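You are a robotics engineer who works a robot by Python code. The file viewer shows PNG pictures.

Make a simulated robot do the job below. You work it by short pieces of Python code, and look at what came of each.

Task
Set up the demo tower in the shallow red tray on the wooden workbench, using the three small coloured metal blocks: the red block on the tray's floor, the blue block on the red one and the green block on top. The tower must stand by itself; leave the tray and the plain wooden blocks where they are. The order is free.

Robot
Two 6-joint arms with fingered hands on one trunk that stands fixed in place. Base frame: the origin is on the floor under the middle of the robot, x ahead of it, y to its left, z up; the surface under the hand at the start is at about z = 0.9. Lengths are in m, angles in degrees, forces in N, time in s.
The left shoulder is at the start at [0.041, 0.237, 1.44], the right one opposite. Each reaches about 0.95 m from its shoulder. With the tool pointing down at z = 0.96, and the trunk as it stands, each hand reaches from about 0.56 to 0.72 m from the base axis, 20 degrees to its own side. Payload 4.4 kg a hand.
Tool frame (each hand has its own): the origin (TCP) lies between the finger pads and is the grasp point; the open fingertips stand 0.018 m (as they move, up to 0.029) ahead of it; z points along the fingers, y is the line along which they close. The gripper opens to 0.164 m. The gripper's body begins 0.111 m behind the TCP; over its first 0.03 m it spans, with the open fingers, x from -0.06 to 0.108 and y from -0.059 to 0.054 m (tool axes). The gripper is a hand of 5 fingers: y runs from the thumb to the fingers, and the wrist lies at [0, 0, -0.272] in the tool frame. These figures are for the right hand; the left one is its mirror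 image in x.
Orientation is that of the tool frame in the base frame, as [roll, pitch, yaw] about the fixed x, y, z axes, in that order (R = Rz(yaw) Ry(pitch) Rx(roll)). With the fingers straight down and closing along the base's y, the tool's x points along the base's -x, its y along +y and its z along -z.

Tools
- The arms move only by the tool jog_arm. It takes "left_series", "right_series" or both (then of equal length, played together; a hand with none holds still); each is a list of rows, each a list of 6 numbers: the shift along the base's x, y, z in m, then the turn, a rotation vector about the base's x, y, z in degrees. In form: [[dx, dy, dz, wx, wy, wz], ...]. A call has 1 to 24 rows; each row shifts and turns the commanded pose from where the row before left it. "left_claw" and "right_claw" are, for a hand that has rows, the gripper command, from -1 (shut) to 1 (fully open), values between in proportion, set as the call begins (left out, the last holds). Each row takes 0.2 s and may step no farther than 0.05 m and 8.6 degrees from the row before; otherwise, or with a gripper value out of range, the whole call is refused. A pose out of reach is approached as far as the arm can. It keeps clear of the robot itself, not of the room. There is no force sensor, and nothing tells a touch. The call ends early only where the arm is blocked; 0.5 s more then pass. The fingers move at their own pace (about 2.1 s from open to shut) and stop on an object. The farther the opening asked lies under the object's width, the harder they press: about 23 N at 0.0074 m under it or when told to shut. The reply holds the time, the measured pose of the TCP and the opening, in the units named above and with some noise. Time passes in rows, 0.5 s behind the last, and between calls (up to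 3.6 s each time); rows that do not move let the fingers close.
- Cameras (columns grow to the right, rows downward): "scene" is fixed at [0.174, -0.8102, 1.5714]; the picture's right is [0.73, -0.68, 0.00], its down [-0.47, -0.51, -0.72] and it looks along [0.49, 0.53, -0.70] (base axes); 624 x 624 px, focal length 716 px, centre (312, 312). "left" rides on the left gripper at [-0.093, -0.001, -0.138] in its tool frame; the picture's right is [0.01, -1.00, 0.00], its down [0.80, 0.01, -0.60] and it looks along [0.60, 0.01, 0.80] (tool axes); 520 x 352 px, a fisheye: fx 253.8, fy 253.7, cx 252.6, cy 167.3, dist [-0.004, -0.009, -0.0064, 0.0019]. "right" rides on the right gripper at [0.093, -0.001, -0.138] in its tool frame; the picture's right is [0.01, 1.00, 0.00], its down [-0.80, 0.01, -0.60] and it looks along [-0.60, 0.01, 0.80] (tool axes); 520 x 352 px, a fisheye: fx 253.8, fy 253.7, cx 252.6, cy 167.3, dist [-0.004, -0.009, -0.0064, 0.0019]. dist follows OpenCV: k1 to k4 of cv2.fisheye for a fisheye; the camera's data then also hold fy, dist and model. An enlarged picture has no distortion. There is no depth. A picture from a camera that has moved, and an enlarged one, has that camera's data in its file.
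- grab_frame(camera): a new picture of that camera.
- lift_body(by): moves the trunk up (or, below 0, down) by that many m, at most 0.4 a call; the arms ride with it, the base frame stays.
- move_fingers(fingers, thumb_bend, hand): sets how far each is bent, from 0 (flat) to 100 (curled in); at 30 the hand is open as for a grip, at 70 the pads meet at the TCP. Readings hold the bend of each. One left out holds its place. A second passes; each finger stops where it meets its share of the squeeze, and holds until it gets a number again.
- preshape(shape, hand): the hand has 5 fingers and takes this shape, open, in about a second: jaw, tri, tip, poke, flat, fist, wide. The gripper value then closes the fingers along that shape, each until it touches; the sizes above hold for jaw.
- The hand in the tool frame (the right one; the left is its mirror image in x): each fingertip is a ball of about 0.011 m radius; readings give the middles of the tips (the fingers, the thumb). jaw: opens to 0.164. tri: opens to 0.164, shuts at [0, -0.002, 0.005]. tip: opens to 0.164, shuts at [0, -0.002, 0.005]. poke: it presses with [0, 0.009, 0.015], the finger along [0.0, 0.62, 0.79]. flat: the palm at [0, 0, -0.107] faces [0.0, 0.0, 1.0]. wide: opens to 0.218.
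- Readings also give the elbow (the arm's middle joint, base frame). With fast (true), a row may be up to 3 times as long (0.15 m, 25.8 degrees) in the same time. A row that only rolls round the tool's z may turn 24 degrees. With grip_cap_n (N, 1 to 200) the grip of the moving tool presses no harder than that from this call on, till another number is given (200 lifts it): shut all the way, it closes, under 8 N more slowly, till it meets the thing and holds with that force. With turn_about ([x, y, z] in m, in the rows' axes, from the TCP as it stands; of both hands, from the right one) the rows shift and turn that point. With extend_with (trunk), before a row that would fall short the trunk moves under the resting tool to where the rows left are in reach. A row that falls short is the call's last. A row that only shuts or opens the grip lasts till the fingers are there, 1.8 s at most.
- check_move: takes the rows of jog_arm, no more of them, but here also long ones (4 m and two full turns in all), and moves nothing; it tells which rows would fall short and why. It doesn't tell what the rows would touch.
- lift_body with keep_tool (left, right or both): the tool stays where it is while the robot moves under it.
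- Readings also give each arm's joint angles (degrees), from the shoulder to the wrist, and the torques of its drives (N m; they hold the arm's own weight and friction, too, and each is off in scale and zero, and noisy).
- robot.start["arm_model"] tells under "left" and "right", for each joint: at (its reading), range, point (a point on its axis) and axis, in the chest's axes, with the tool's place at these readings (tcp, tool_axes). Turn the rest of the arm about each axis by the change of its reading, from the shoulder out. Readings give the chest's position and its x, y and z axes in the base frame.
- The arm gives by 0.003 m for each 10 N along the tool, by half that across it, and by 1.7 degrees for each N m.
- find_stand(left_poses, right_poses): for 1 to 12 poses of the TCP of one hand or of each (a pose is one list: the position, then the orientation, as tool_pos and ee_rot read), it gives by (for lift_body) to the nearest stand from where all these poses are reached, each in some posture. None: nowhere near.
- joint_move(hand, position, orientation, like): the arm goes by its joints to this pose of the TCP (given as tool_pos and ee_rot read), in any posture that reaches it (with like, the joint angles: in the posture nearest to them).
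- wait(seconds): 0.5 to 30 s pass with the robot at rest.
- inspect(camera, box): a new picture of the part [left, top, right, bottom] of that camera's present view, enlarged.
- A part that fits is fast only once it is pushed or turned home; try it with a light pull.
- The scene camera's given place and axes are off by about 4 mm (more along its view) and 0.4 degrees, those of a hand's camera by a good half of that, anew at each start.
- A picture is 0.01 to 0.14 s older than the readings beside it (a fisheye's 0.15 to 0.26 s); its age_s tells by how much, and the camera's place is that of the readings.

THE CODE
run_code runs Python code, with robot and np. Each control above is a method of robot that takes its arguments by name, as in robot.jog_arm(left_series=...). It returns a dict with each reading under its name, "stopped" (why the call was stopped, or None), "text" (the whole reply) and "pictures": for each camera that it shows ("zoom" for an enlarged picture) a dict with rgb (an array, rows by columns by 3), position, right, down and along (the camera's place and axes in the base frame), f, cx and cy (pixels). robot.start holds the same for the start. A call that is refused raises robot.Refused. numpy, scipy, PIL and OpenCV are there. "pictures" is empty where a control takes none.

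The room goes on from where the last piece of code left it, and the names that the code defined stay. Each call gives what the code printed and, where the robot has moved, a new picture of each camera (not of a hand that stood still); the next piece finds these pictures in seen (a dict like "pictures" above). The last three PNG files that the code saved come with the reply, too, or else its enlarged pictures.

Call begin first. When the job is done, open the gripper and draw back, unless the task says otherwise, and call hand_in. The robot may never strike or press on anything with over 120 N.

Request:
begin()

```text
The code runs in /workdir/runs/start0.
t: 0.0
left_tool_pos: [0.6564, -0.05, 1.1078]
left_ee_rot: [179.9, -0.1, -179.8]
left_opening: 0.164
left_shape: jaw
left_bend: [30.0, 30.0]
left_fingertips: [[-0.0435, 0.0934, 0.006], [-0.0143, 0.0934, 0.0059], [0.0133, 0.093, 0.0057], [0.0426, 0.0933, 0.006], [-0.0004, -0.0973, 0.0034]]
left_joint angles: [77.0, -8.9, 0.0, 30.2, 10.0, -100.6, 117.8]
left_joint torques: [26.33, 2.22, 0.58, 8.13, -0.51, -0.17, 0.36]
left_elbow: [0.358, 0.1024, 1.352]
right_tool_pos: [0.3542, -0.4435, 1.1047]
right_ee_rot: [179.9, -0.2, 180.0]
right_opening: 0.1641
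right_shape: jaw
right_bend: [30.0, 30.0]
right_fingertips: [[0.0435, 0.0933, 0.0066], [0.0139, 0.0924, 0.0075], [-0.0139, 0.0924, 0.0074], [-0.0425, 0.0939, 0.0064], [0.0008, -0.0954, 0.0037]]
right_joint angles: [1.1, 76.7, 0.0, 122.5, -101.0, 97.9, 122.1]
right_joint torques: [11.38, 13.42, -0.33, 1.46, 0.31, 0.19, -0.09]
right_elbow: [0.054, -0.5872, 1.3428]
trunk travel left (down, up): [-0.675, 0.067]
chest position: [0.0092, -0.0055, 1.4225]
chest axes: [[1.0, 0.0, -0.0071], [0.0, 1.0, 0.0039], [0.0071, -0.0039, 1.0]]
at 0 s; pictures: scene, right, left
```

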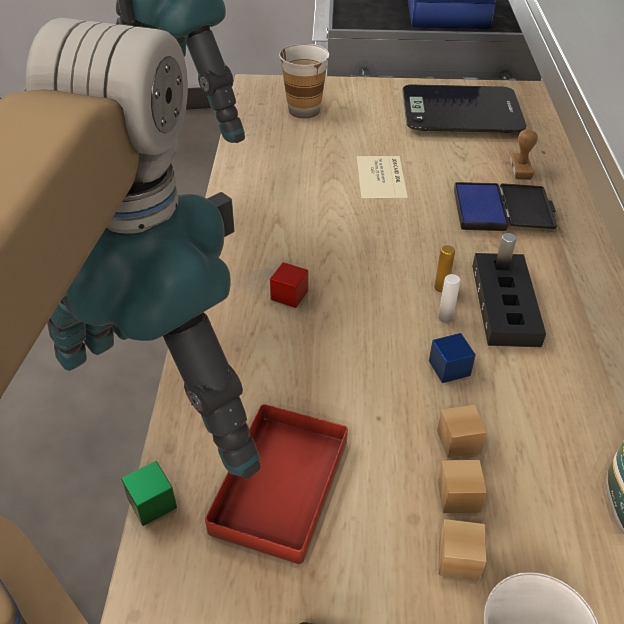

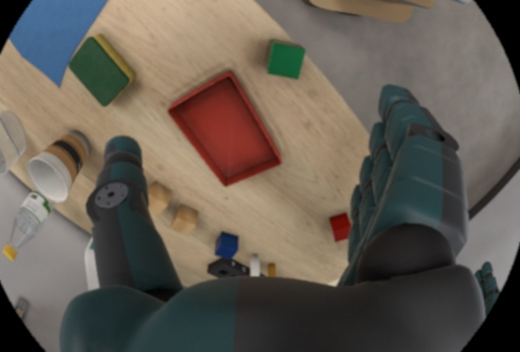

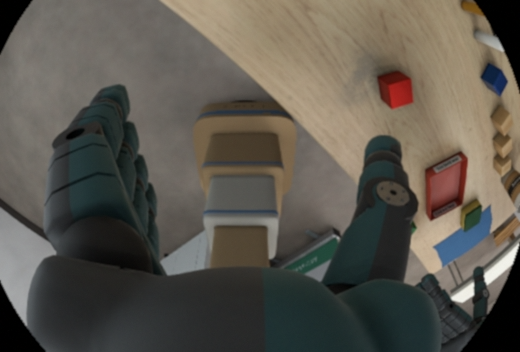

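```python
import numpy as np, cv2
from PIL import Image
print(robot.start.keys())
for k,p in robot.start['pictures'].items():
    print(k,{a:(b if a!='rgb' else b.shape) for a,b in p.items()})
print(robot.start['arm_model'])
r=robot.inspect(camera='scene',box=[100,380,360,624])
print(r['text'])
r=robot.inspect(camera='scene',box=[240,220,500,480])
r=robot.inspect(camera='right',box=[150,20,330,200])
```

```text
dict_keys(['stopped', 'text', 't', 'left_tool_pos', 'left_ee_rot', 'left_opening', 'left_shape', 'left_bend', 'left_fingertips', 'left_joint angles', 'left_joint torques', 'left_elbow', 'right_tool_pos', 'right_ee_rot', 'right_opening', 'right_shape', 'right_bend', 'right_fingertips', 'right_joint angles', 'right_joint torques', 'right_elbow', 'trunk travel left (down, up)', 'chest position', 'chest axes', 'pictures', 'arm_model'])
scene {'position': array([ 0.174 , -0.8102,  1.5714]), 'right': array([ 0.7336, -0.6796,  0.    ]), 'down': array([-0.4725, -0.51  , -0.7188]), 'along': array([ 0.4885,  0.5273, -0.6952]), 'f': 716.5, 'cx': 312.0, 'cy': 312.0, 'age_s': 0.085, 'rgb': (624, 624, 3)}
right {'position': array([ 0.2587, -0.4441,  1.243 ]), 'right': array([-0.0118,  0.9999,  0.0022]), 'down': array([0.8015, 0.0081, 0.598 ]), 'along': array([ 0.5979,  0.0088, -0.8015]), 'f': 253.8, 'cx': 252.6, 'cy': 167.3, 'fy': 253.7, 'dist': array([-0.004 , -0.009 , -0.0064,  0.0019]), 'model': 'fisheye', 'age_s': 0.177, 'rgb': (352, 520, 3)}
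left {'position': array([ 0.7493, -0.0519,  1.2456]), 'right': array([-8.7e-03, -1.0e+00,  3.0e-04]), 'down': array([-0.7995,  0.0072,  0.6006]), 'along': array([-0.6006,  0.005 , -0.7996]), 'f': 253.8, 'cx': 252.6, 'cy': 167.3, 'fy': 253.7, 'dist': array([-0.004 , -0.009 , -0.0064,  0.0019]), 'model': 'fisheye', 'age_s': 0.228, 'rgb': (352, 520, 3)}
{'left': {'at': [77.02, -8.86, 0.0, 30.22, 10.03, -100.61, 117.82], 'range': [[-66.0, 170.0], [-23.0, 147.0], [0.0, 0.0], [2.0, 144.0], [-164.0, 164.0], [-115.0, 115.0], [-172.0, 172.0]], 'point': [[0.0114, 0.176, 0.0005], [0.032, 0.2432, 0.0161], [0.1251, 0.2048, -0.0174], [0.349, 0.1067, -0.0668], [0.4475, 0.0611, -0.076], [0.6403, -0.0399, -0.0323], [0.6409, -0.0403, -0.0873]], 'axis': [[0.0018, -0.9565, -0.2918], [0.219, -0.2843, 0.9334], [0.0, 0.0, 0.0], [-0.4269, -0.8881, -0.1704], [-0.8684, 0.4552, -0.1969], [-0.4643, -0.8857, 0.0004], [-0.0114, 0.0064, 0.9999]], 'slides': [False, False, False, False, False, False, False], 'tcp': [0.6434, -0.0417, -0.3043], 'tool_axes': [[-0.9999, -0.0027, -0.0113], [-0.0027, 1.0, -0.0065], [0.0114, -0.0064, -0.9999]]}, 'right': {'at': [1.12, 76.66, 0.0, 122.51, -100.95, 97.91, 122.15], 'range': [[-66.0, 170.0], [-23.0, 147.0], [0.0, 0.0], [2.0, 144.0], [-164.0, 164.0], [-115.0, 115.0], [-172.0, 172.0]], 'point': [[0.0114, -0.1648, 0.0018], [0.0118, -0.2368, 0.0021], [0.013, -0.3401, -0.022], [0.0466, -0.581, -0.0773], [0.1509, -0.551, -0.0679], [0.3367, -0.4338, -0.0363], [0.3372, -0.4341, -0.0913]], 'axis': [[-0.0018, -0.9542, 0.2993], [-0.9997, -0.0058, -0.0246], [0.0, 0.0, 0.0], [-0.0227, -0.2269, 0.9736], [0.837, 0.5283, 0.1426], [-0.5325, 0.8464, -0.0103], [0.0098, -0.006, -0.9999]], 'slides': [False, False, False, False, False, False, False], 'tcp': [0.3393, -0.4354, -0.3082],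 'tool_axes': [[-1.0, -0.0006, -0.0098], [-0.0005, 1.0, -0.006], [0.0098, -0.006, -0.9999]]}}
2.40 times; it has an f, cx and cy of its own
at 0 s; pictures: 002_zoom.png, 003_zoom.png, 004_zoom.png
```

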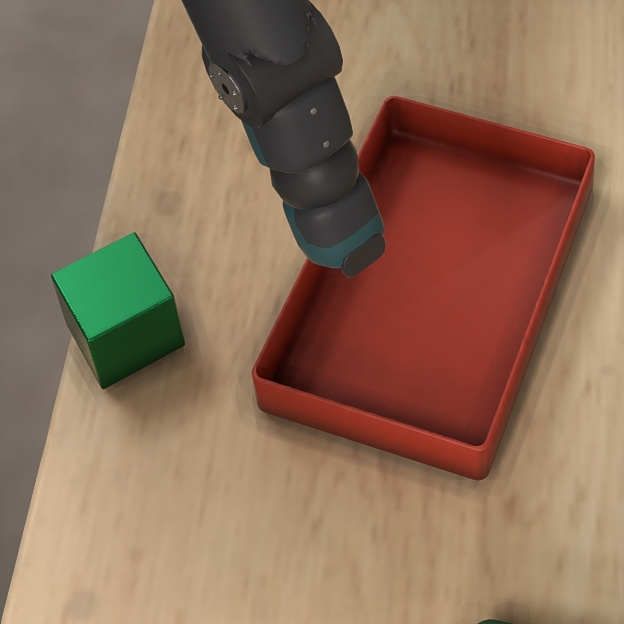

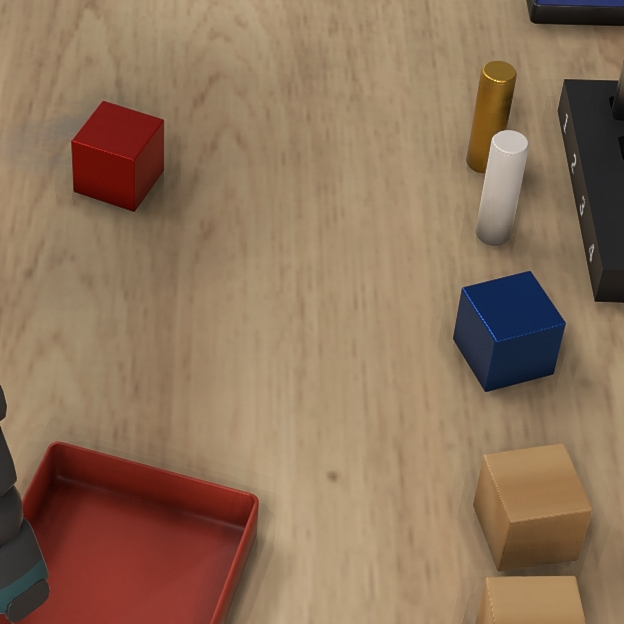

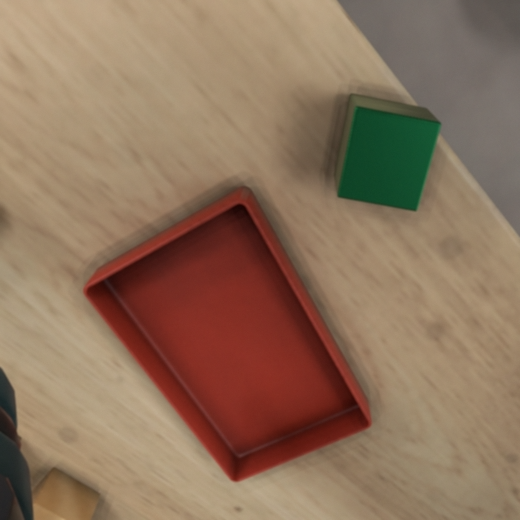

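```python
from scipy.spatial.transform import Rotation as Rot
from scipy.optimize import least_squares
def ray(p,u,v):
    if p.get('model')=='fisheye':
        K=np.array([[p['f'],0,p['cx']],[0,p['fy'],p['cy']],[0,0,1.]])
        xy=cv2.fisheye.undistortPoints(np.array([[[u,v]]],float),K,np.array(p['dist'],float))[0,0]
    else:
        xy=((u-p['cx'])/p['f'],(v-p['cy'])/p.get('fy',p['f']))
    d=xy[0]*np.array(p['right'])+xy[1]*np.array(p['down'])+np.array(p['along'])
    return np.array(p['position']),d/np.linalg.norm(d)
def proj(p,X):
    X=np.atleast_2d(X)-np.array(p['position'])
    c=np.stack([X@p['right'],X@p['down'],X@p['along']],1)
    if p.get('model')=='fisheye':
        r=np.hypot(c[:,0],c[:,1]); th=np.arctan2(r,c[:,2]); k=p['dist']
        td=th*(1+k[0]*th**2+k[1]*th**4+k[2]*th**6+k[3]*th**8)
        return np.stack([p['cx']+p['f']*td*c[:,0]/r,p['cy']+p['fy']*td*c[:,1]/r],1)
    return np.stack([p['cx']+p['f']*c[:,0]/c[:,2],p['cy']+p.get('fy',p['f'])*c[:,1]/c[:,2]],1)
def onz(p,u,v,z):
    o,d=ray(p,u,v); return o+d*(z-o[2])/d[2]
def tri(*obs):
    A=np.zeros((3,3));b=np.zeros(3);R=[]
    for p,u,v in obs:
        o,d=ray(p,u,v);M=np.eye(3)-np.outer(d,d);A+=M;b+=M@o;R.append((o,M))
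    X=np.linalg.solve(A,b)
    return X,[float(np.linalg.norm(M@(X-o))) for o,M in R]
def zoom(cam,box,name=None):
    p=robot.inspect(camera=cam,box=[int(round(b)) for b in box])['pictures']['zoom']
    if name: Image.fromarray(p['rgb']).save(name)
    return p
np.set_printoptions(precision=4,suppress=True)
S0=robot.start['pictures']
zg=zoom('scene',[100,440,204,544],'a.png')
zr=zoom('scene',[238,234,342,338],'b.png')
zb=zoom('scene',[400,306,504,410],'c.png')
print({a:(b if a!='rgb' else b.shape) for a,b in zg.items()})
```

```text
{'position': array([ 0.174 , -0.8102,  1.5714]), 'right': array([ 0.7336, -0.6796,  0.    ]), 'down': array([-0.4725, -0.51  , -0.7188]), 'along': array([ 0.4885,  0.5273, -0.6952]), 'f': 4299.2, 'cx': 1272.0, 'cy': -768.0, 'age_s': 0.085, 'rgb': (624, 624, 3)}
at 0 s; pictures: a.png, b.png, c.png
```

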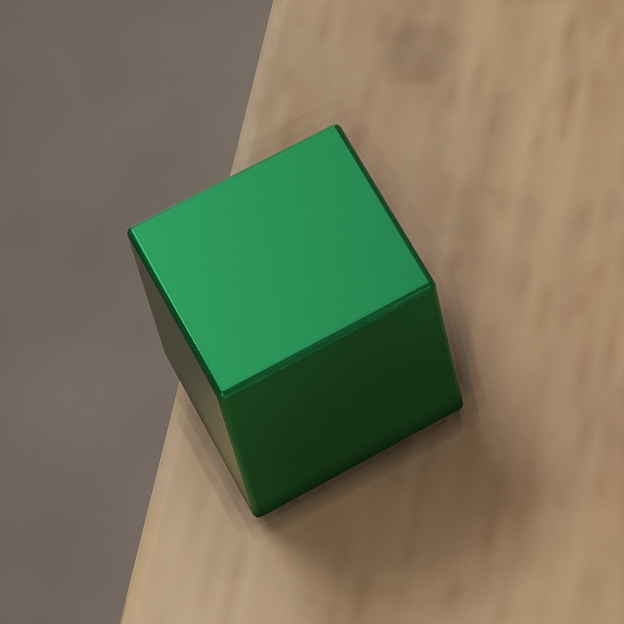

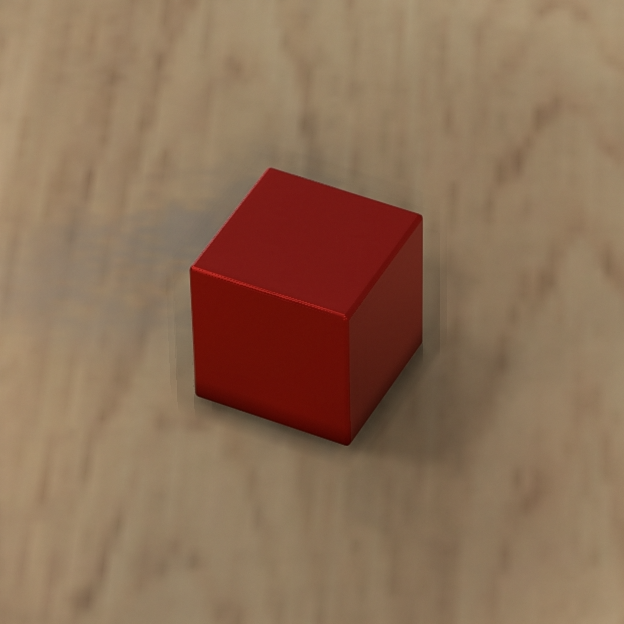

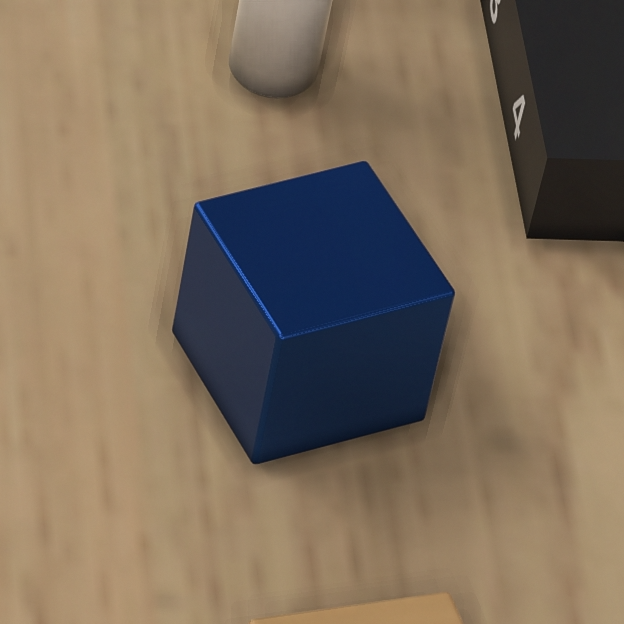

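```python
rg=zoom('right',[242,15,330,103],'a.png')
lr=zoom('left',[352,46,440,134],'b.png')
rb=zoom('right',[183,200,271,288],'c.png')
print({a:(b if a!='rgb' else b.shape) for a,b in rg.items()})
```

```text
{'position': array([ 0.2587, -0.4441,  1.243 ]), 'right': array([-0.0118,  0.9999,  0.0022]), 'down': array([0.8015, 0.0081, 0.598 ]), 'along': array([ 0.5979,  0.0088, -0.8015]), 'f': 1140.4, 'cx': 80.0, 'cy': 815.4, 'age_s': 0.177, 'rgb': (520, 520, 3)}
at 0 s; pictures: a.png, b.png, c.png
```

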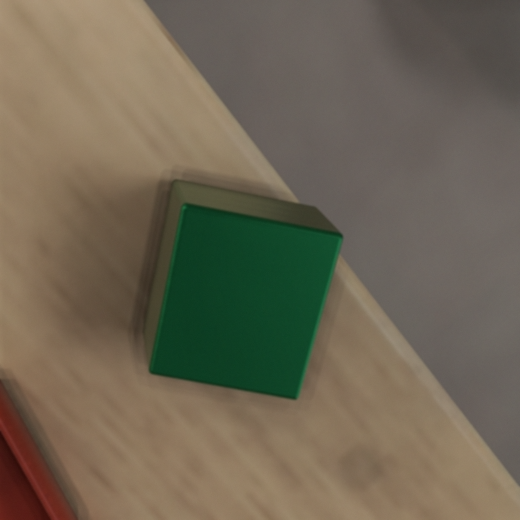

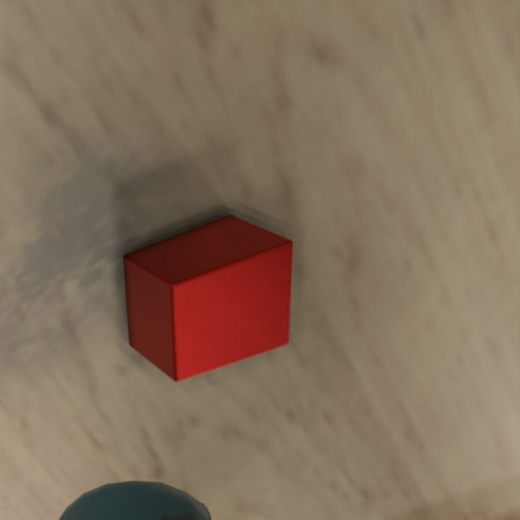

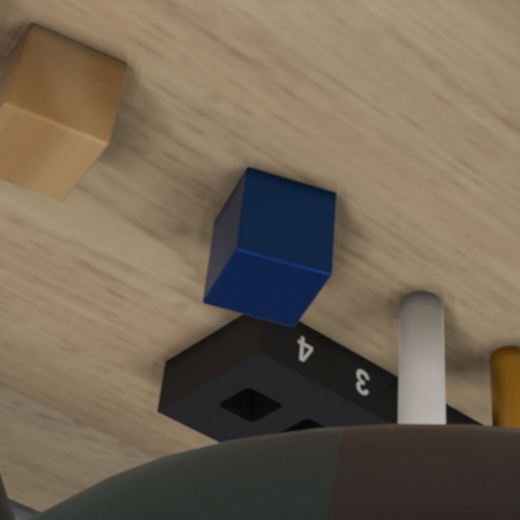

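```python
def corners(x,y,z0,yaw,a,h=None,b=None):
    h=a if h is None else h; b=a if b is None else b
    c,s=np.cos(np.radians(yaw)),np.sin(np.radians(yaw))
    out=[]
    for zz in (h,0):
        for i,j in ((1,1),(-1,1),(-1,-1),(1,-1)):
            out.append([x+c*i*a/2-s*j*b/2,y+s*i*a/2+c*j*b/2,z0+zz])
    return np.array(out)
def fitcube(obs,x0,fix={}):
    # obs: list of (pic,[top pts],[bottom pts]); x0=x,y,z0,yaw,a
    free=[i for i in range(5) if i not in fix]
    def full(q):
        f=np.zeros(5);f[free]=q
        for k,v in fix.items(): f[k]=v
        return f
    def res(q):
        C=corners(*full(q));r=[]
        for p,top,bot in obs:
            for pts,idx in ((top,range(4)),(bot,range(4,8))):
                for uv in pts:
                    o,d=ray(p,*uv);M=np.eye(3)-np.outer(d,d)
                    e=[M@(C[i]-o) for i in idx]
                    r+=list(min(e,key=np.linalg.norm))
        return np.array(r)*1000
    best=None
    for dy in (0,30,60):
        q=np.array(x0,float);q[3]+=dy
        s=least_squares(res,q[free],x_scale=np.array([.01,.01,.01,10,.01])[free])
        if best is None or s.cost<best.cost:best=s
    f=full(best.x); f[3]=(f[3]+45)%90-45
    return f,np.sqrt(2*best.cost/(len(best.fun)/3))
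og=[(zg,[(127,231),(338,123),(436,285),(222,396)],[(257,519),(464,407)]),(rg,[(183,203),(344,235),(297,400),(149,373)],[(172,180),(315,206)])]
orr=[(zr,[(270,167),(424,215),(347,318),(190,267)],[(195,396),(348,447),(423,345)]),(lr,[(173,285),(293,240),(289,343),(176,381)],[(124,256),(231,214),(129,345)])]
ob=[(zb,[(195,204),(367,160),(455,293),(281,339)],[(172,331),(254,465),(424,420)]),(rb,[(238,250),(332,273),(296,327),(203,301)],[(247,167),(336,192)])]
for n,o in (('g',og),('r',orr),('b',ob)):
    X=onz(o[0][0],*np.mean(o[0][1],0),0.935)
    print(n,X,fitcube(o,[X[0],X[1],0.9,0,0.035]))
    for oo in o: print('  single',fitcube([oo],[X[0],X[1],0.9,0,0.035],{2:0.9}))
```

```text
g [ 0.3256 -0.3975  0.935 ] (array([ 0.3246, -0.4027,  0.905 , -9.3797,  0.0386]), np.float64(0.9090336343461254))
  single (array([ 0.3248, -0.3997,  0.9   , -9.2369,  0.0389]), np.float64(0.2802722425671696))
  single (array([ 0.3265, -0.4021,  0.9   , -9.0236,  0.0395]), np.float64(0.20401500536419664))
r [ 0.6485 -0.2529  0.935 ] (array([ 0.6458, -0.2595,  0.9027, 20.8122,  0.0386]), np.float64(2.42757576871308))
  single (array([ 0.6455, -0.2562,  0.9   , 21.294 ,  0.0389]), np.float64(0.3198914508439884))
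  single (array([ 0.647 , -0.2627,  0.9   , 21.9602,  0.039 ]), np.float64(0.25481485339845833))
b [ 0.7057 -0.4904  0.935 ] (array([  0.6991,  -0.4937,   0.9072, -24.5376,   0.0385]), np.float64(2.135984086570762))
  single (array([  0.7027,  -0.4919,   0.9   , -24.3596,   0.0387]), np.float64(0.2201359219211948))
  single (array([  0.7121,  -0.4938,   0.9   , -23.882 ,   0.0393]), np.float64(0.488975722672445))
at 0 s; pictures: none, as the robot has not moved
```

```python
sc=S0['scene']
zt=zoom('scene',[190,390,366,566],'a.png')
rt=zoom('right',[160,62,292,194],'b.png')
zn=zoom('scene',[400,225,560,385])
# top-down map
def topdown(p,z,x0,x1,y0,y1,res=0.001):
    xs=np.arange(x1,x0,-res);ys=np.arange(y1,y0,-res)
    X,Y=np.meshgrid(xs,ys,indexing='ij')
    uv=proj(p,np.stack([X.ravel(),Y.ravel(),np.full(X.size,z)],1)).astype(np.float32)
    im=cv2.remap(p['rgb'],uv[:,0].reshape(X.shape),uv[:,1].reshape(X.shape),cv2.INTER_LINEAR)
    im=np.ascontiguousarray(im)
    for x in np.arange(np.ceil(x0*10)/10,x1,0.1):
        r=int((x1-x)/res);cv2.line(im,(0,r),(im.shape[1],r),(255,255,255),1);cv2.putText(im,'x%.1f'%x,(2,r-2),0,0.4,(255,255,0))
    for y in np.arange(np.ceil(y0*10)/10,y1,0.1):
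        c=int((y1-y)/res);cv2.line(im,(c,0),(c,im.shape[0]),(255,255,255),1);cv2.putText(im,'y%.1f'%y,(c+2,12),0,0.4,(255,255,0))
    return im
Image.fromarray(topdown(sc,0.904,0.2,1.0,-0.8,0.0)).save('c.png')
```

```text
at 0 s; pictures: a.png, b.png, c.png
```

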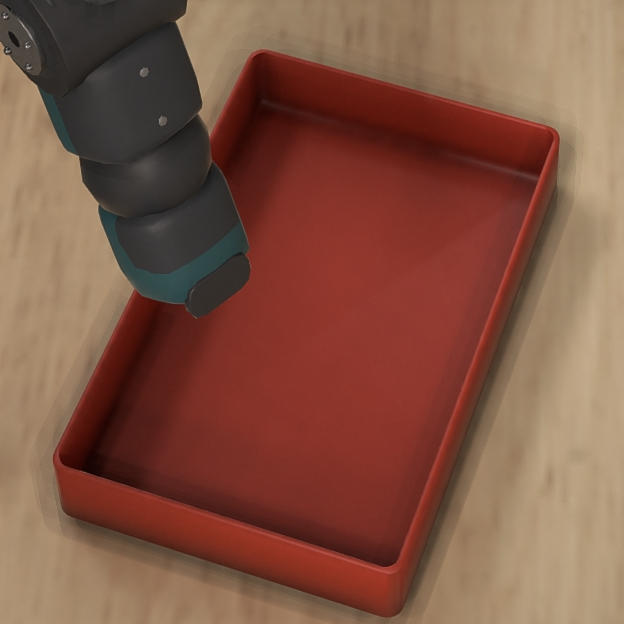

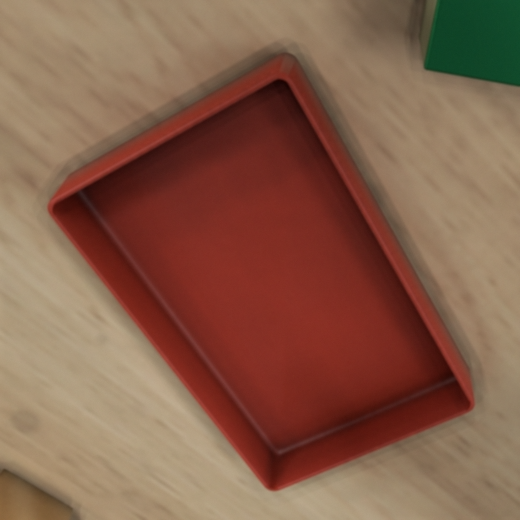

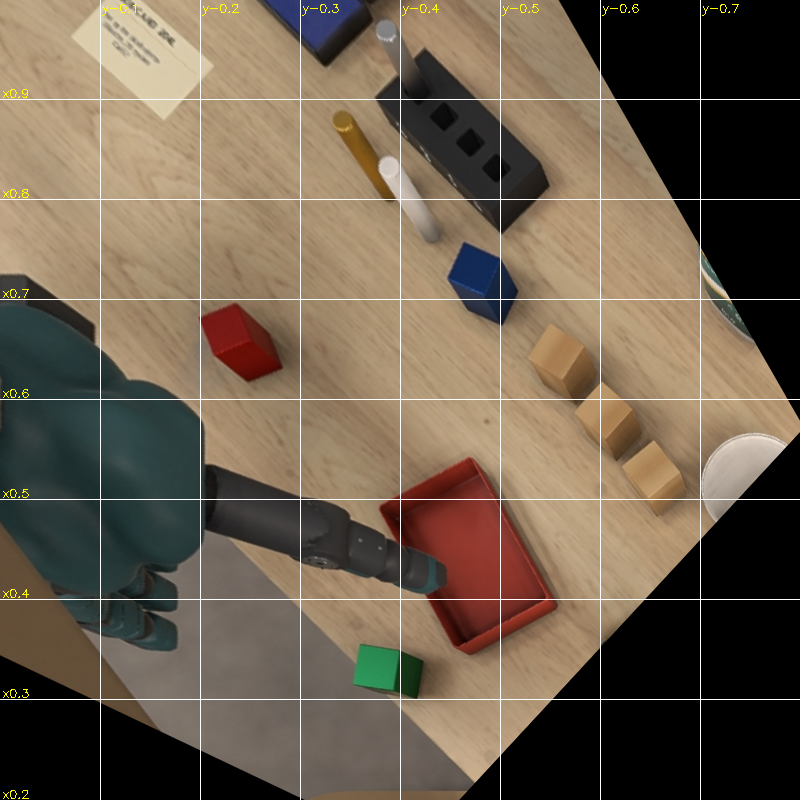

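```python
T=[]
for a,b in (((52,462),(291,72)),((256,47),(477,408)),((562,130),(271,493)),((401,574),(46,208))):
    X,e=tri((zt,*a),(rt,*b));T.append(X);print(X,e)
T=np.array(T);print(T.mean(0),[np.linalg.norm(T[i]-T[(i+1)%4]) for i in range(4)],[np.degrees(np.arctan2(*(T[(i+1)%4]-T[i])[[1,0]])) for i in range(4)])
print('floor',tri((zt,261,101),(rt,456,380)),tri((zt,540,180),(rt,277,453)))
print('white peg base',onz(sc,446,316,0.904),'gold',onz(sc,442,286,0.904))
print('holder',[onz(sc,*uv,0.904) for uv in ((488,346),(543,347),(473,272))])
print('wood1 top',[onz(sc,*uv,0.943) for uv in ((442,409),(475,405),(486,432),(452,437))])
for z in np.arange(0.95,1.0,0.01): print(z,onz(sc,452,280,z))
```

```text
[ 0.3462 -0.4686  0.9293] [0.0008587108404656516, 0.000858710840465737]
[ 0.4816 -0.3957  0.9331] [0.0014509923548335175, 0.0014509923548335372]
[ 0.5304 -0.4853  0.9328] [0.0014639638771277218, 0.001463963877127754]
[ 0.3949 -0.5601  0.9309] [0.0010149870830068368, 0.0010149870830068455]
[ 0.4383 -0.4774  0.9315] [np.float64(0.15386745876265143), np.float64(0.10201567108955861), np.float64(0.15482364700075094), np.float64(0.10368645647156836)] [np.float64(28.30630375209426), np.float64(-61.438401258864765), np.float64(-151.07960503021926), np.float64(118.01600565161114)]
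floor (array([ 0.4763, -0.404 ,  0.9188]), [0.0021791401870703956, 0.0021791401870703765]) (array([ 0.5232, -0.4839,  0.9124]), [0.0017095745513727536, 0.001709574551372776])
white peg base [ 0.7687 -0.4309  0.904 ] gold [ 0.8111 -0.3888  0.904 ]
holder [array([ 0.7654, -0.5026,  0.904 ]), array([ 0.8155, -0.5513,  0.904 ]), array([ 0.8665, -0.3996,  0.904 ])]
wood1 top [array([ 0.6162, -0.5446,  0.943 ]), array([ 0.6474, -0.5659,  0.943 ]), array([ 0.6267, -0.5969,  0.943 ]), array([ 0.5947, -0.5762,  0.943 ])]
0.95 [ 0.7859 -0.4192  0.95  ]
0.96 [ 0.776  -0.4254  0.96  ]
0.97 [ 0.7662 -0.4317  0.97  ]
0.98 [ 0.7563 -0.438   0.98  ]
0.99 [ 0.7465 -0.4443  0.99  ]
1.0 [ 0.7367 -0.4506  1.    ]
at 0 s; pictures: none, as the robot has not moved
```

```python
r=robot.preshape(shape='tri',hand='right');print(r['text'])
r=robot.jog_arm(right_series=[[0]*6]*6,right_claw=-0.2);print(r['text'])
```

```text
t: 0.9
left_tool_pos: [0.6568, -0.0505, 1.108]
left_ee_rot: [179.8, -0.2, -179.8]
left_opening: 0.164
left_shape: jaw
left_bend: [30.0, 30.0]
left_fingertips: [[-0.0435, 0.0934, 0.006], [-0.0143, 0.0934, 0.0059], [0.0133, 0.093, 0.0057], [0.0426, 0.0933, 0.006], [-0.0004, -0.0973, 0.0034]]
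left_joint angles: [77.7, -8.8, 0.0, 28.8, 10.3, -100.0, 117.8]
left_joint torques: [26.08, 2.6, -0.31, 8.48, -0.48, -0.15, 0.43]
left_elbow: [0.3565, 0.1026, 1.3564]
right_tool_pos: [0.354, -0.4434, 1.1043]
right_ee_rot: [179.8, -0.3, -179.9]
right_opening: 0.1641
right_shape: tri
right_bend: [30.0, 30.0]
right_fingertips: [[0.0435, 0.0933, 0.0066], [0.0139, 0.0924, 0.0075], [-0.0139, 0.0924, 0.0074], [-0.0425, 0.0939, 0.0064], [0.0008, -0.0954, 0.0037]]
right_joint angles: [1.2, 76.5, 0.0, 122.4, -100.9, 98.1, 122.1]
right_joint torques: [11.73, 13.56, -0.37, 1.58, 0.3, 0.22, -0.09]
right_elbow: [0.0583, -0.5869, 1.3415]
trunk travel left (down, up): [-0.675, 0.067]
chest position: [0.0092, -0.0056, 1.4225]
chest axes: [[1.0, 0.0, -0.0071], [0.0, 1.0, 0.004], [0.0071, -0.004, 1.0]]
t: 5.0
left_tool_pos: [0.6572, -0.0511, 1.1093]
left_ee_rot: [179.8, -0.2, -179.8]
left_opening: 0.164
left_shape: jaw
left_bend: [30.0, 30.0]
left_fingertips: [[-0.0435, 0.0934, 0.006], [-0.0143, 0.0934, 0.0059], [0.0133, 0.093, 0.0057], [0.0426, 0.0933, 0.006], [-0.0004, -0.0973, 0.0034]]
left_joint angles: [77.5, -8.8, 0.0, 29.3, 10.2, -100.3, 117.8]
left_joint torques: [25.8, 2.88, 1.17, 7.62, -0.45, -0.19, 0.34]
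left_elbow: [0.3565, 0.0982, 1.3553]
right_tool_pos: [0.3495, -0.4425, 1.1069]
right_ee_rot: [179.8, -0.3, 180.0]
right_opening: 0.0644
right_shape: tri
right_bend: [54.0, 54.0]
right_fingertips: [[0.0429, 0.0445, 0.0056], [0.0143, 0.044, 0.0063], [-0.0145, 0.0443, 0.0056], [-0.0432, 0.0438, 0.0053], [-0.0006, -0.0462, 0.003]]
right_joint angles: [0.7, 77.6, 0.0, 122.9, -100.2, 97.2, 122.5]
right_joint torques: [12.16, 14.46, -0.14, 1.47, 0.37, 0.29, -0.04]
right_elbow: [0.0568, -0.5848, 1.3472]
right joints allow a turn about the tool's z of: [50.0, -290.0]
trunk travel left (down, up): [-0.675, 0.067]
chest position: [0.009, -0.0055, 1.4225]
chest axes: [[1.0, 0.0, -0.0069], [0.0, 1.0, 0.0039], [0.0069, -0.0039, 1.0]]
at 5 s; pictures: scene, right
```

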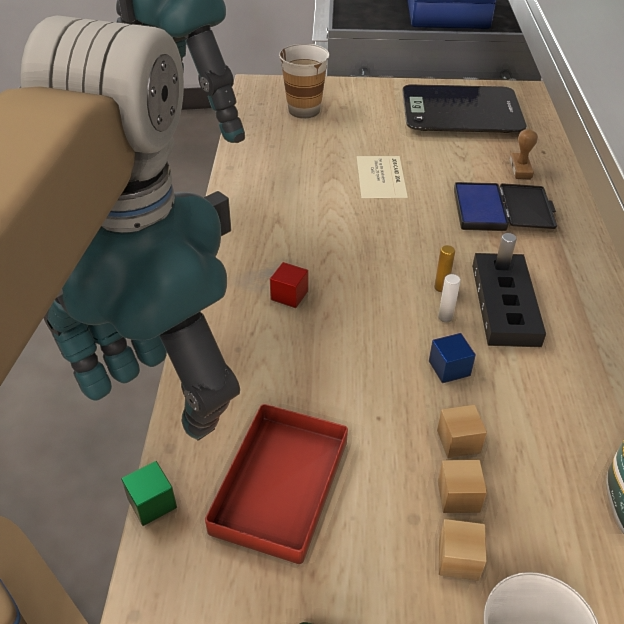

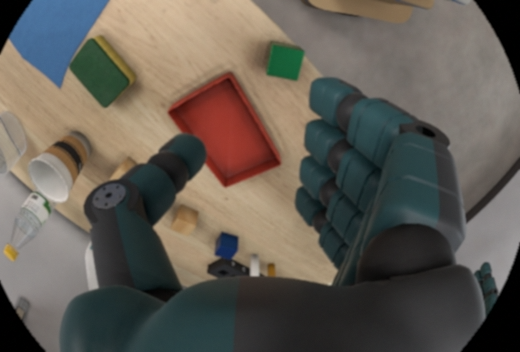

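```python
def Rtool(ydeg):
    # tool down, tool y along base direction ydeg
    return Rot.from_euler('xyz',[180,0,ydeg+90],degrees=True)
print(Rtool(90).as_matrix())
def pose(p,ydeg): return list(map(float,p))+list(map(float,Rtool(ydeg).as_euler('xyz',degrees=True)))
P={'red':pose([0.646,-0.259,0.935],111.3),'blue':pose([0.70,-0.493,0.935],155.7),'blue2':pose([0.70,-0.493,0.935],245.7),'blueup':pose([0.70,-0.493,1.03],155.7),'green':pose([0.325,-0.402,0.935],80.8),'tray':pose([0.438,-0.477,0.937],118.5),'trayup':pose([0.438,-0.477,1.08],118.5)}
for k,v in P.items():
    try: print(k,robot.find_stand(right_poses=[v])['text'])
    except Exception as e: print(k,e)
print(robot.find_stand(right_poses=[P[k] for k in ('red','blue','blueup','green','tray','trayup')])['text'])
```

```text
[[-1.  0.  0.]
 [ 0.  1.  0.]
 [ 0.  0. -1.]]
red by: -0.1
blue by: None
blue2 by: None
blueup by: None
green by: 0.0
tray by: 0.0
trayup by: 0.0
by: None
at 5 s; pictures: scene
```

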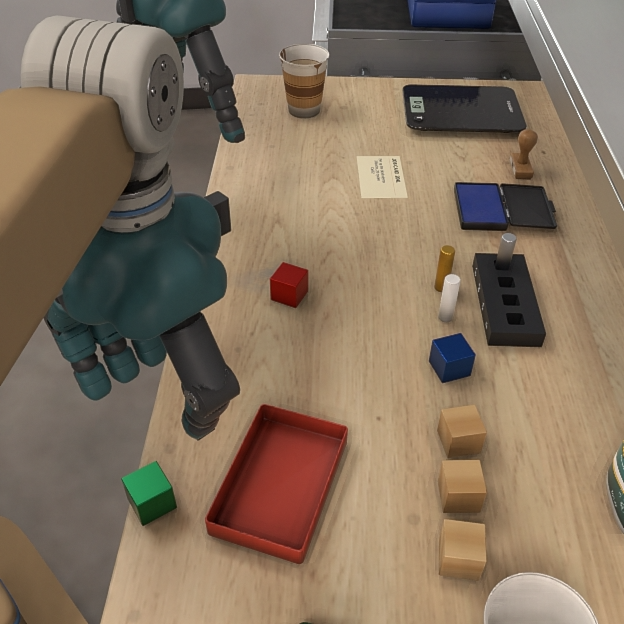

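```python
def Rlean(ydeg,lean,dirdeg):
    # tool z leaned by 'lean' toward base direction dirdeg
    d=np.array([np.cos(np.radians(dirdeg)),np.sin(np.radians(dirdeg)),0])
    ax=np.cross([0,0,-1],d)
    return Rot.from_rotvec(ax*np.radians(lean))*Rtool(ydeg)
def poseR(p,R): return list(map(float,p))+list(map(float,R.as_euler('xyz',degrees=True)))
for yd in (65.7,245.7,155.7,-24.3):
    for lean in (3,6,9,12,15,20):
        R=Rlean(yd,lean,-24.3)
        a=robot.find_stand(right_poses=[poseR([0.70,-0.493,0.935],R)])['text']
        b=robot.find_stand(right_poses=[poseR([0.70,-0.493,0.935],R),poseR([0.68,-0.485,1.0],R)])['text']
        print(yd,lean,a,b)
```

```text
65.7 3 by: None by: None
65.7 6 by: None by: None
65.7 9 by: None by: None
65.7 12 by: None by: None
65.7 15 by: -0.3 by: -0.2
65.7 20 by: -0.3 by: -0.2
245.7 3 by: None by: None
245.7 6 by: None by: None
245.7 9 by: None by: None
245.7 12 by: None by: None
245.7 15 by: -0.3 by: None
245.7 20 by: -0.3 by: -0.2
155.7 3 by: None by: None
155.7 6 by: None by: None
155.7 9 by: None by: None
155.7 12 by: None by: None
155.7 15 by: -0.3 by: -0.2
155.7 20 by: -0.3 by: -0.2
-24.3 3 by: None by: None
-24.3 6 by: None by: None
-24.3 9 by: None by: None
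-24.3 12 by: None by: None
-24.3 15 by: -0.3 by: -0.2
-24.3 20 by: -0.3 by: -0.2
at 5 s; pictures: scene
```

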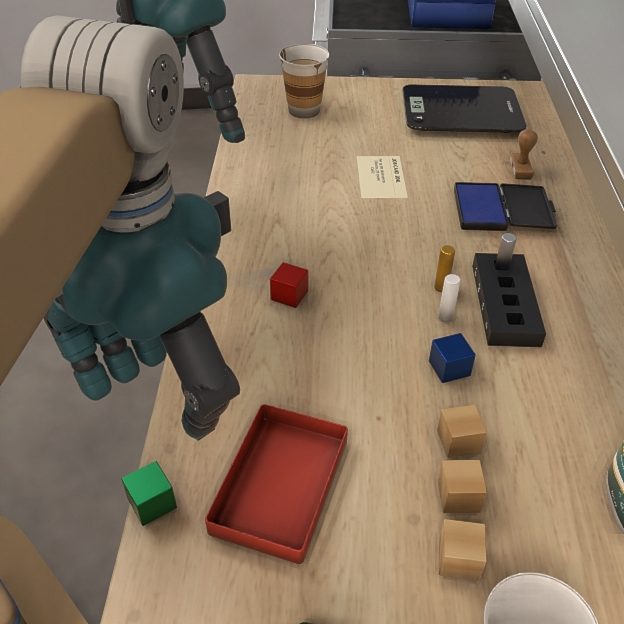

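```python
last={}
def upd(r):
    global last
    last=r; return r
def state(): return upd(robot.wait(seconds=0.5))
def cur(h='right',r=None):
    r=r or last
    return np.array(r[h+'_tool_pos']),Rot.from_euler('xyz',r[h+'_ee_rot'],degrees=True)
def rows(p0,R0,p1,R1,step=0.03,astep=6,nmin=1):
    dp=np.array(p1)-p0; w=np.degrees((R1*R0.inv()).as_rotvec())
    n=int(max(nmin,np.ceil(np.linalg.norm(dp)/step),np.ceil(np.linalg.norm(w)/astep)))
    return [list(map(float,np.r_[dp,w]/n))]*n
def show(r,h='right'):
    print('t',r['t'],'stopped',r['stopped'],'pos',r[h+'_tool_pos'],'rot',r[h+'_ee_rot'],'open',r[h+'_opening'],'\n  q',r[h+'_joint angles'],'tau',r[h+'_joint torques'],'elbow',r[h+'_elbow'],'chest',r['chest position'])
state()
p,R=cur('left')
rw=rows(p,R,[0.48,0.28,1.13],R)
print(robot.check_move(left_series=rw)['text'])
```

```text
left hand would fall short: row 3, 4, 5, 6, 7, 8, 9, 10, 11, 12, 13 (row 3: joint 5 at its end (1 is at the shoulder); short by 0.02 m and 0.0 degrees; no clear posture reaches the last pose from here; it does with the tool turned by [-30.0, 0.0, 0.0] degrees about the base axes; with extend_with the robot looks for a place from which the rows are in reach)
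left fingertips at the last pose, as now bent (base frame): [[0.519, 0.377, 1.125], [0.49, 0.377, 1.125], [0.462, 0.376, 1.125], [0.433, 0.376, 1.124], [0.477, 0.187, 1.128]]
at 6 s; pictures: scene
```

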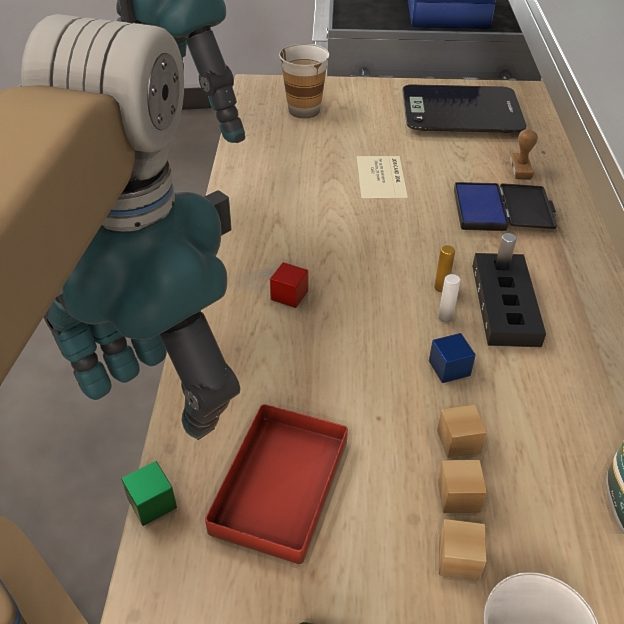

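```python
AM=robot.start['arm_model']
def fk(h,q,cp=None,ca=None,full=False):
    m=AM[h]; cp=np.array(last['chest position'] if cp is None else cp); ca=np.array(last['chest axes'] if ca is None else ca).T
    R=np.eye(3);t=np.zeros(3);pts=[]
    for i in range(7):
        a=np.array(m['axis'][i]);pt=np.array(m['point'][i])
        pts.append(cp+ca@(R@pt+t))
        if np.linalg.norm(a)<0.5: continue
        Ri=Rot.from_rotvec(a/np.linalg.norm(a)*np.radians(q[i]-m['at'][i])).as_matrix()
        t=R@(pt-Ri@pt)+t;R=R@Ri
    p=cp+ca@(R@np.array(m['tcp'])+t);Rt=ca@R@np.array(m['tool_axes']).T
    return (p,Rot.from_matrix(Rt),pts) if full else (p,Rot.from_matrix(Rt))
IDX=[0,1,3,4,5,6]
def ik(h,p,R,q0,cp=None,ca=None):
    rg=np.array(AM[h]['range'])[IDX]
    def f(x):
        q=np.zeros(7);q[IDX]=x;pp,RR=fk(h,q,cp,ca)
        return np.r_[(pp-p)*1000,np.degrees((RR*R.inv()).as_rotvec())*5]
    s=least_squares(f,np.clip(np.array(q0,float)[IDX],rg[:,0]+.1,rg[:,1]-.1),bounds=(rg[:,0],rg[:,1]))
    q=np.zeros(7);q[IDX]=s.x
    return q.round(1),round(float(np.linalg.norm(s.fun)),1)
for h in('left','right'):
    p,R=fk(h,last[h+'_joint angles']);print(p,R.as_euler('xyz',degrees=True),last[h+'_tool_pos'])
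ql=last['left_joint angles']
for p,R in (([0.55,0.35,1.1],Rlean(90,30,10)),([0.55,0.35,1.15],Rlean(90,45,0)),([0.6,0.3,1.2],Rlean(90,45,0))):
    print(ik('left',np.array(p),R,ql))
    p0,R0=cur('left');print(robot.check_move(left_series=rows(p0,R0,p,R))['text'])
qr=last['right_joint angles']
for dz in (-0.1,-0.15,-0.2,-0.25):
    cp=np.array(last['chest position'])+[0,0,dz];print(dz)
    for n,p,R in (('red',[0.646,-0.259,0.935],Rtool(111.3)),('redup',[0.646,-0.259,1.02],Rtool(111.3)),('tray',[0.438,-0.477,0.937],Rtool(118.5)),('trayup',[0.438,-0.477,1.08],Rtool(118.5)),('green',[0.325,-0.402,0.935],Rtool(80.8)),('greenup',[0.325,-0.402,1.05],Rtool(80.8)),('blue15',[0.70,-0.493,0.935],Rlean(245.7,15,-24.3)),('blue18',[0.70,-0.493,0.935],Rlean(245.7,18,-24.3))):
        print('  ',n,*ik('right',np.array(p),R,qr if 'blue' not in n else [60,30,0,30,-10,90,0],cp))
```

```text
[ 0.6507 -0.0459  1.1135] [-179.9755    0.1008 -179.8238] [0.6574, -0.0512, 1.1093]
[ 0.344  -0.4386  1.1124] [179.9837   0.0363 179.9787] [0.3507, -0.4434, 1.1086]
(array([  18.2,   30.7,    0. ,  117.2,   23.9, -103.2,  106. ]), 0.0)
left hand would fall short: row 4, 5, 6, 7, 8, 9 (row 4: joint 5 at its end (1 is at the shoulder); short by 0.011 m and 1.0 degrees; another posture of the arm reaches the last pose; with extend_with the robot looks for a place from which the rows are in reach)
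left fingertips at the last pose, as now bent (base frame): [[0.584, 0.446, 1.124], [0.558, 0.447, 1.11], [0.534, 0.447, 1.096], [0.509, 0.448, 1.081], [0.549, 0.257, 1.089]]
(array([  9.7,  42.9,   0. , 126.9,  32. , -84.5, 116.6]), 0.0)
left hand would fall short: row 4, 6 (row 4: joint 5 at its end (1 is at the shoulder); short by 0.01 m and 1.0 degrees; another posture of the arm reaches the last pose; with extend_with the robot looks for a place from which the rows are in reach)
left fingertips at the last pose, as now bent (base frame): [[0.58, 0.447, 1.177], [0.56, 0.447, 1.156], [0.54, 0.447, 1.136], [0.52, 0.447, 1.115], [0.547, 0.257, 1.149]]
(array([ 24.6,  30. ,   0. , 122.1,  24.2, -97.9, 111.1]), 0.0)
every row is in reach
left fingertips at the last pose, as now bent (base frame): [[0.631, 0.396, 1.227], [0.61, 0.396, 1.206], [0.591, 0.396, 1.186], [0.57, 0.396, 1.166], [0.598, 0.206, 1.199]]
-0.1
   red [  50.2   15.3    0.    59.2 -163.2  108.1   75.6] 0.0
   redup [  56.6   18.1    0.    59.9 -159.8  115.    76.9] 13.4
   tray [  13.8   52.2    0.    99.2 -125.3  108.5   73.3] 0.0
   trayup [  22.6   67.3    0.   103.6 -105.6  115.    82.7] 4.9
   green [  -2.7   56.6    0.   126.1 -119.4  106.7  129.3] 0.0
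   greenup [  3.4  83.6   0.  130.3 -92.8  96.6 140.5] 0.0
   blue15 [  50.1   33.9    0.    44.4 -156.    84.2  -75.6] 0.0
   blue18 [  46.5   33.9    0.    50.7 -156.3   83.7  -73.6] 0.0
-0.15
   red [  52.9   16.8    0.    62.6 -161.4  114.1   76.9] 0.0
   redup [  64.6   19.6    0.    50.7 -158.7  115.    75.6] 34.2
   tray [  16.6   57.3    0.   101.6 -118.6  111.6   77.1] 0.0
   trayup [ 25.5  73.3   0.  104.  -98.3 115.   84.7] 12.3
   green [   0.    67.4    0.   128.8 -108.   103.9  135.8] 0.0
   greenup [  4.6  98.6   0.  129.7 -80.5  87.9 139.8] 0.0
   blue15 [  51.7   35.9    0.    49.  -155.    90.6  -74.6] 0.0
   blue18 [  48.4   36.     0.    54.9 -155.    89.9  -72.7] 0.0
-0.2
   red [  58.6   18.6    0.    57.8 -159.3  115.    76.6] 20.2
   redup [  76.1   20.7    0.    35.5 -159.6  115.    72.9] 46.9
   tray [  20.2   62.1    0.   102.8 -112.1  114.5   80.3] 0.0
   trayup [ 28.7  79.    0.  103.6 -91.7 115.   86. ] 21.2
   green [  2.7  79.6   0.  130.2 -96.3  98.6 139.9] 0.0
   greenup [  6.9 110.5   0.  127.4 -69.5  83.4 136.2] 3.0
   blue15 [  54.5   37.8    0.    51.5 -154.1   96.   -74.1] 0.0
   blue18 [  51.3   38.     0.    57.2 -153.9   95.3  -72.3] 0.0
-0.25
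   red [  67.8   20.     0.    46.5 -158.8  115.    74.9] 39.1
   redup [  86.8   21.8    0.    22.3 -161.   115.    70.4] 49.5
   tray [  23.    68.2    0.   103.7 -104.5  115.    83. ] 5.9
   trayup [ 32.   84.2   0.  102.7 -86.  115.   86.5] 32.2
   green [  4.6  93.6   0.  130.1 -84.4  91.  140.5] 0.0
   greenup [ 15.4 110.5   0.  124.5 -64.5  91.2 135.8] 3.7
   blue15 [  58.3   39.4    0.    52.1 -153.7  100.7  -74.2] 0.0
   blue18 [  55.1   39.8    0.    57.9 -153.2  100.1  -72.3] 0.0
at 6 s; pictures: scene
```

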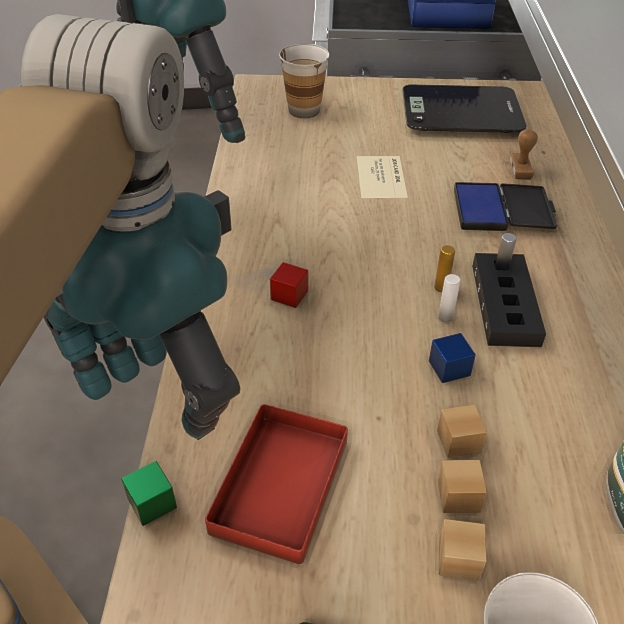

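```python
p0,R0=cur('left')
r=upd(robot.jog_arm(left_series=rows(p0,R0,[0.6,0.3,1.2],Rlean(90,45,0))));show(r,'left')
for dz in (0,-0.05,-0.1,-0.15,-0.2):
    cp=np.array(last['chest position'])+[0,0,dz];print(dz)
    for lean in (0,5,8,11,14):
        print('  ',lean,*ik('right',np.array([0.70,-0.493,0.935]),Rlean(245.7,lean,-24.3),[60,30,0,30,-150,90,-70],cp))
    print('  red',*ik('right',np.array([0.646,-0.259,0.935]),Rtool(111.3),qr,cp),*ik('right',np.array([0.646,-0.259,1.0]),Rtool(111.3),qr,cp))
```

```text
t 7.2 stopped None pos [0.6359, 0.0585, 1.1355] rot [-179.9, 14.2, -179.9] open 0.164 
  q [51.3, -7.1, 0.0, 81.8, -3.6, -116.1, 107.1] tau [21.91, -0.71, -0.09, 7.16, -0.65, 0.24, 0.31] elbow [0.3095, 0.155, 1.2164] chest [0.0087, -0.005, 1.4225]
0
   0 [  60.5   30.6    0.    10.1 -156.1   70.2  -84.4] 45.8
   5 [  60.1   30.3    0.    10.1 -156.6   67.   -84.1] 29.7
   8 [  59.8   30.1    0.    10.1 -156.8   64.9  -83.9] 20.1
   11 [  59.5   29.9    0.    10.1 -157.1   62.8  -83.7] 10.7
   14 [  59.2   29.7    0.    10.1 -157.5   60.6  -83.5] 1.4
  red [  48.3   13.4    0.    45.4 -164.    92.9   72.4] 6.8 [  48.9   14.4    0.    55.6 -164.   103.3   74.7] 1.0
-0.05
   0 [  64.2   32.2    0.    10.1 -156.6   75.5  -84.6] 35.0
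   5 [  63.9   32.     0.    10.1 -157.    72.4  -84.4] 18.5
   8 [  63.6   31.8    0.    10.1 -157.3   70.5  -84.2] 8.7
   11 [  59.9   31.7    0.    17.4 -157.3   71.9  -82.3] 0.0
   14 [  51.9   31.8    0.    33.  -157.    75.8  -78.3] 0.0
  red [  48.5   14.2    0.    53.7 -164.   101.1   74.2] 2.5 [  50.9   15.8    0.    60.2 -162.6  109.9   76. ] 0.0
-0.1
   0 [  67.9   33.7    0.    10.1 -157.3   80.6  -84.7] 26.8
   5 [  67.7   33.5    0.    10.1 -157.7   77.6  -84.6] 10.0
   8 [  67.3   33.4    0.    10.6 -157.9   76.   -84.3] 0.0
   11 [  56.4   33.7    0.    32.4 -156.3   83.1  -79. ] 0.0
   14 [  51.5   33.8    0.    41.5 -156.    84.   -76.4] 0.0
  red [  50.2   15.3    0.    59.  -163.1  108.    75.6] 0.0 [  54.2   17.4    0.    62.2 -160.7  115.    77. ] 3.1
-0.15
   0 [  71.8   35.2    0.    10.1 -158.1   85.3  -84.9] 21.2
   5 [  71.6   35.1    0.    10.1 -158.5   82.5  -84.7] 4.2
   8 [  62.9   35.3    0.    27.5 -156.5   88.2  -80.7] 0.0
   11 [  57.2   35.6    0.    38.6 -155.5   90.2  -77.6] 0.0
   14 [  53.    35.8    0.    46.4 -155.    90.5  -75.4] 0.0
  red [  52.9   16.8    0.    62.4 -161.3  114.    76.8] 0.0 [  60.9   19.1    0.    55.1 -158.9  115.    76.2] 26.0
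-0.2
   0 [  75.7   36.6    0.    10.1 -159.1   89.7  -85. ] 18.2
   5 [  75.6   36.5    0.    10.1 -159.5   87.   -84.9] 1.1
   8 [  64.8   37.     0.    31.8 -156.2   94.5  -79.8] 0.0
   11 [  59.7   37.4    0.    41.6 -154.9   95.9  -77.1] 0.0
   14 [  55.8   37.7    0.    49.  -154.3   96.   -74.9] 0.0
  red [  58.6   18.6    0.    57.8 -159.3  115.    76.6] 19.7 [  71.2   20.3    0.    42.  -159.   115.    74. ] 42.5
at 7 s; pictures: scene, left
```

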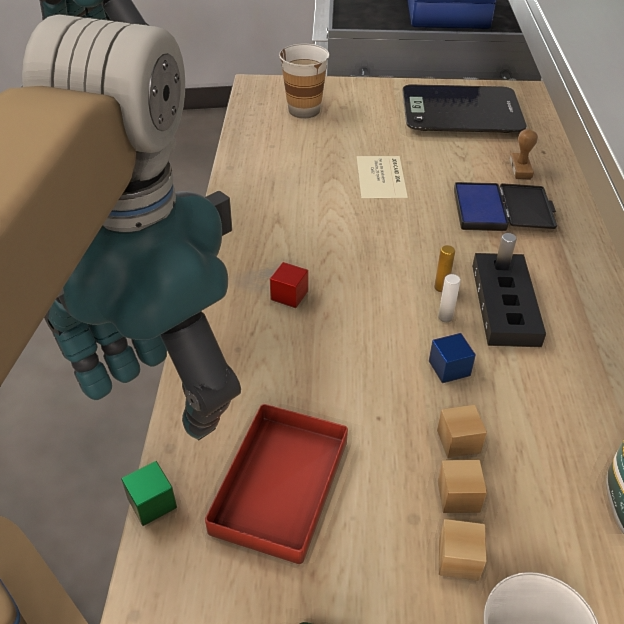

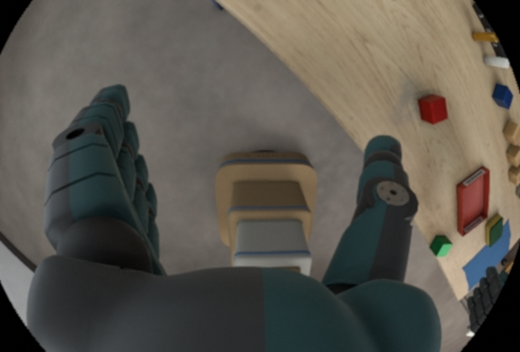

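```python
print(r['text'])
p0,R0=cur('left')
rw=rows(p0,R0,p0,Rlean(90,45,0))+rows(p0,Rlean(90,45,0),[0.6,0.3,1.2],Rlean(90,50,10))
print(robot.check_move(left_series=rw)['text'])
for s in np.linspace(0,1,5): print(ik('left',p0+s*(np.array([0.6,0.3,1.2])-p0),Rlean(90,45,0),last['left_joint angles']))
```

```text
t: 7.2
left_tool_pos: [0.6359, 0.0585, 1.1355]
left_ee_rot: [-179.9, 14.2, -179.9]
left_opening: 0.164
left_shape: jaw
left_bend: [30.0, 30.0]
left_fingertips: [[-0.0435, 0.0934, 0.006], [-0.0143, 0.0934, 0.0059], [0.0133, 0.093, 0.0057], [0.0426, 0.0933, 0.006], [-0.0004, -0.0973, 0.0034]]
left_joint angles: [51.3, -7.1, 0.0, 81.8, -3.6, -116.1, 107.1]
left_joint torques: [21.91, -0.71, -0.09, 7.16, -0.65, 0.24, 0.31]
left_elbow: [0.3095, 0.155, 1.2164]
left hand out of reach, approached as far as the arm can: row 5 (row 5: joint 5 at its end (1 is at the shoulder); short by 0.029 m and 3.0 degrees)
right_tool_pos: [0.3509, -0.4436, 1.1085]
right_ee_rot: [179.8, -0.3, 180.0]
right_opening: 0.0644
right_shape: tri
right_bend: [54.0, 54.0]
right_fingertips: [[0.0429, 0.0445, 0.0056], [0.0143, 0.044, 0.0063], [-0.0145, 0.0443, 0.0056], [-0.0432, 0.0438, 0.0053], [-0.0006, -0.0462, 0.003]]
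right_joint angles: [0.8, 77.6, 0.0, 122.7, -100.1, 97.2, 122.4]
right_joint torques: [11.17, 14.08, -0.3, 1.87, 0.31, 0.26, 0.02]
right_elbow: [0.0547, -0.5895, 1.3479]
left joints allow a turn about the tool's z of: [280.0, -60.0]
trunk travel left (down, up): [-0.675, 0.067]
chest position: [0.0087, -0.005, 1.4225]
chest axes: [[1.0, 0.0001, -0.0067], [-0.0001, 1.0, 0.0036], [0.0067, -0.0036, 1.0]]
left hand would fall short: row 3, 4, 5, 6, 10, 11, 12, 13, 14, 15 (row 3: the arm would meet the robot's body; short by 0.001 m and 5.0 degrees; another posture of the arm reaches the last pose; with extend_with the robot looks for a place from which the rows are in reach)
left fingertips at the last pose, as now bent (base frame): [[0.629, 0.392, 1.242], [0.61, 0.393, 1.22], [0.592, 0.395, 1.199], [0.573, 0.397, 1.177], [0.61, 0.206, 1.186]]
(array([ 27.8, -23. ,   0. , 104.4, -25.2, -85.5,  91.6]), 9.2)
(array([ 26.3, -16.1,   0. , 112.2, -19.2, -91.3,  90.4]), 0.0)
(array([ 26.5,  -3. ,   0. , 117.5,  -7.1, -97.9,  94.6]), 0.0)
(array([  26.2,   12.6,    0. ,  120.8,    7.9, -100.8,  102.2]), 0.0)
(array([ 24.6,  29.8,   0. , 122. ,  24. , -98. , 110.9]), 0.0)
at 7 s; pictures: scene
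```

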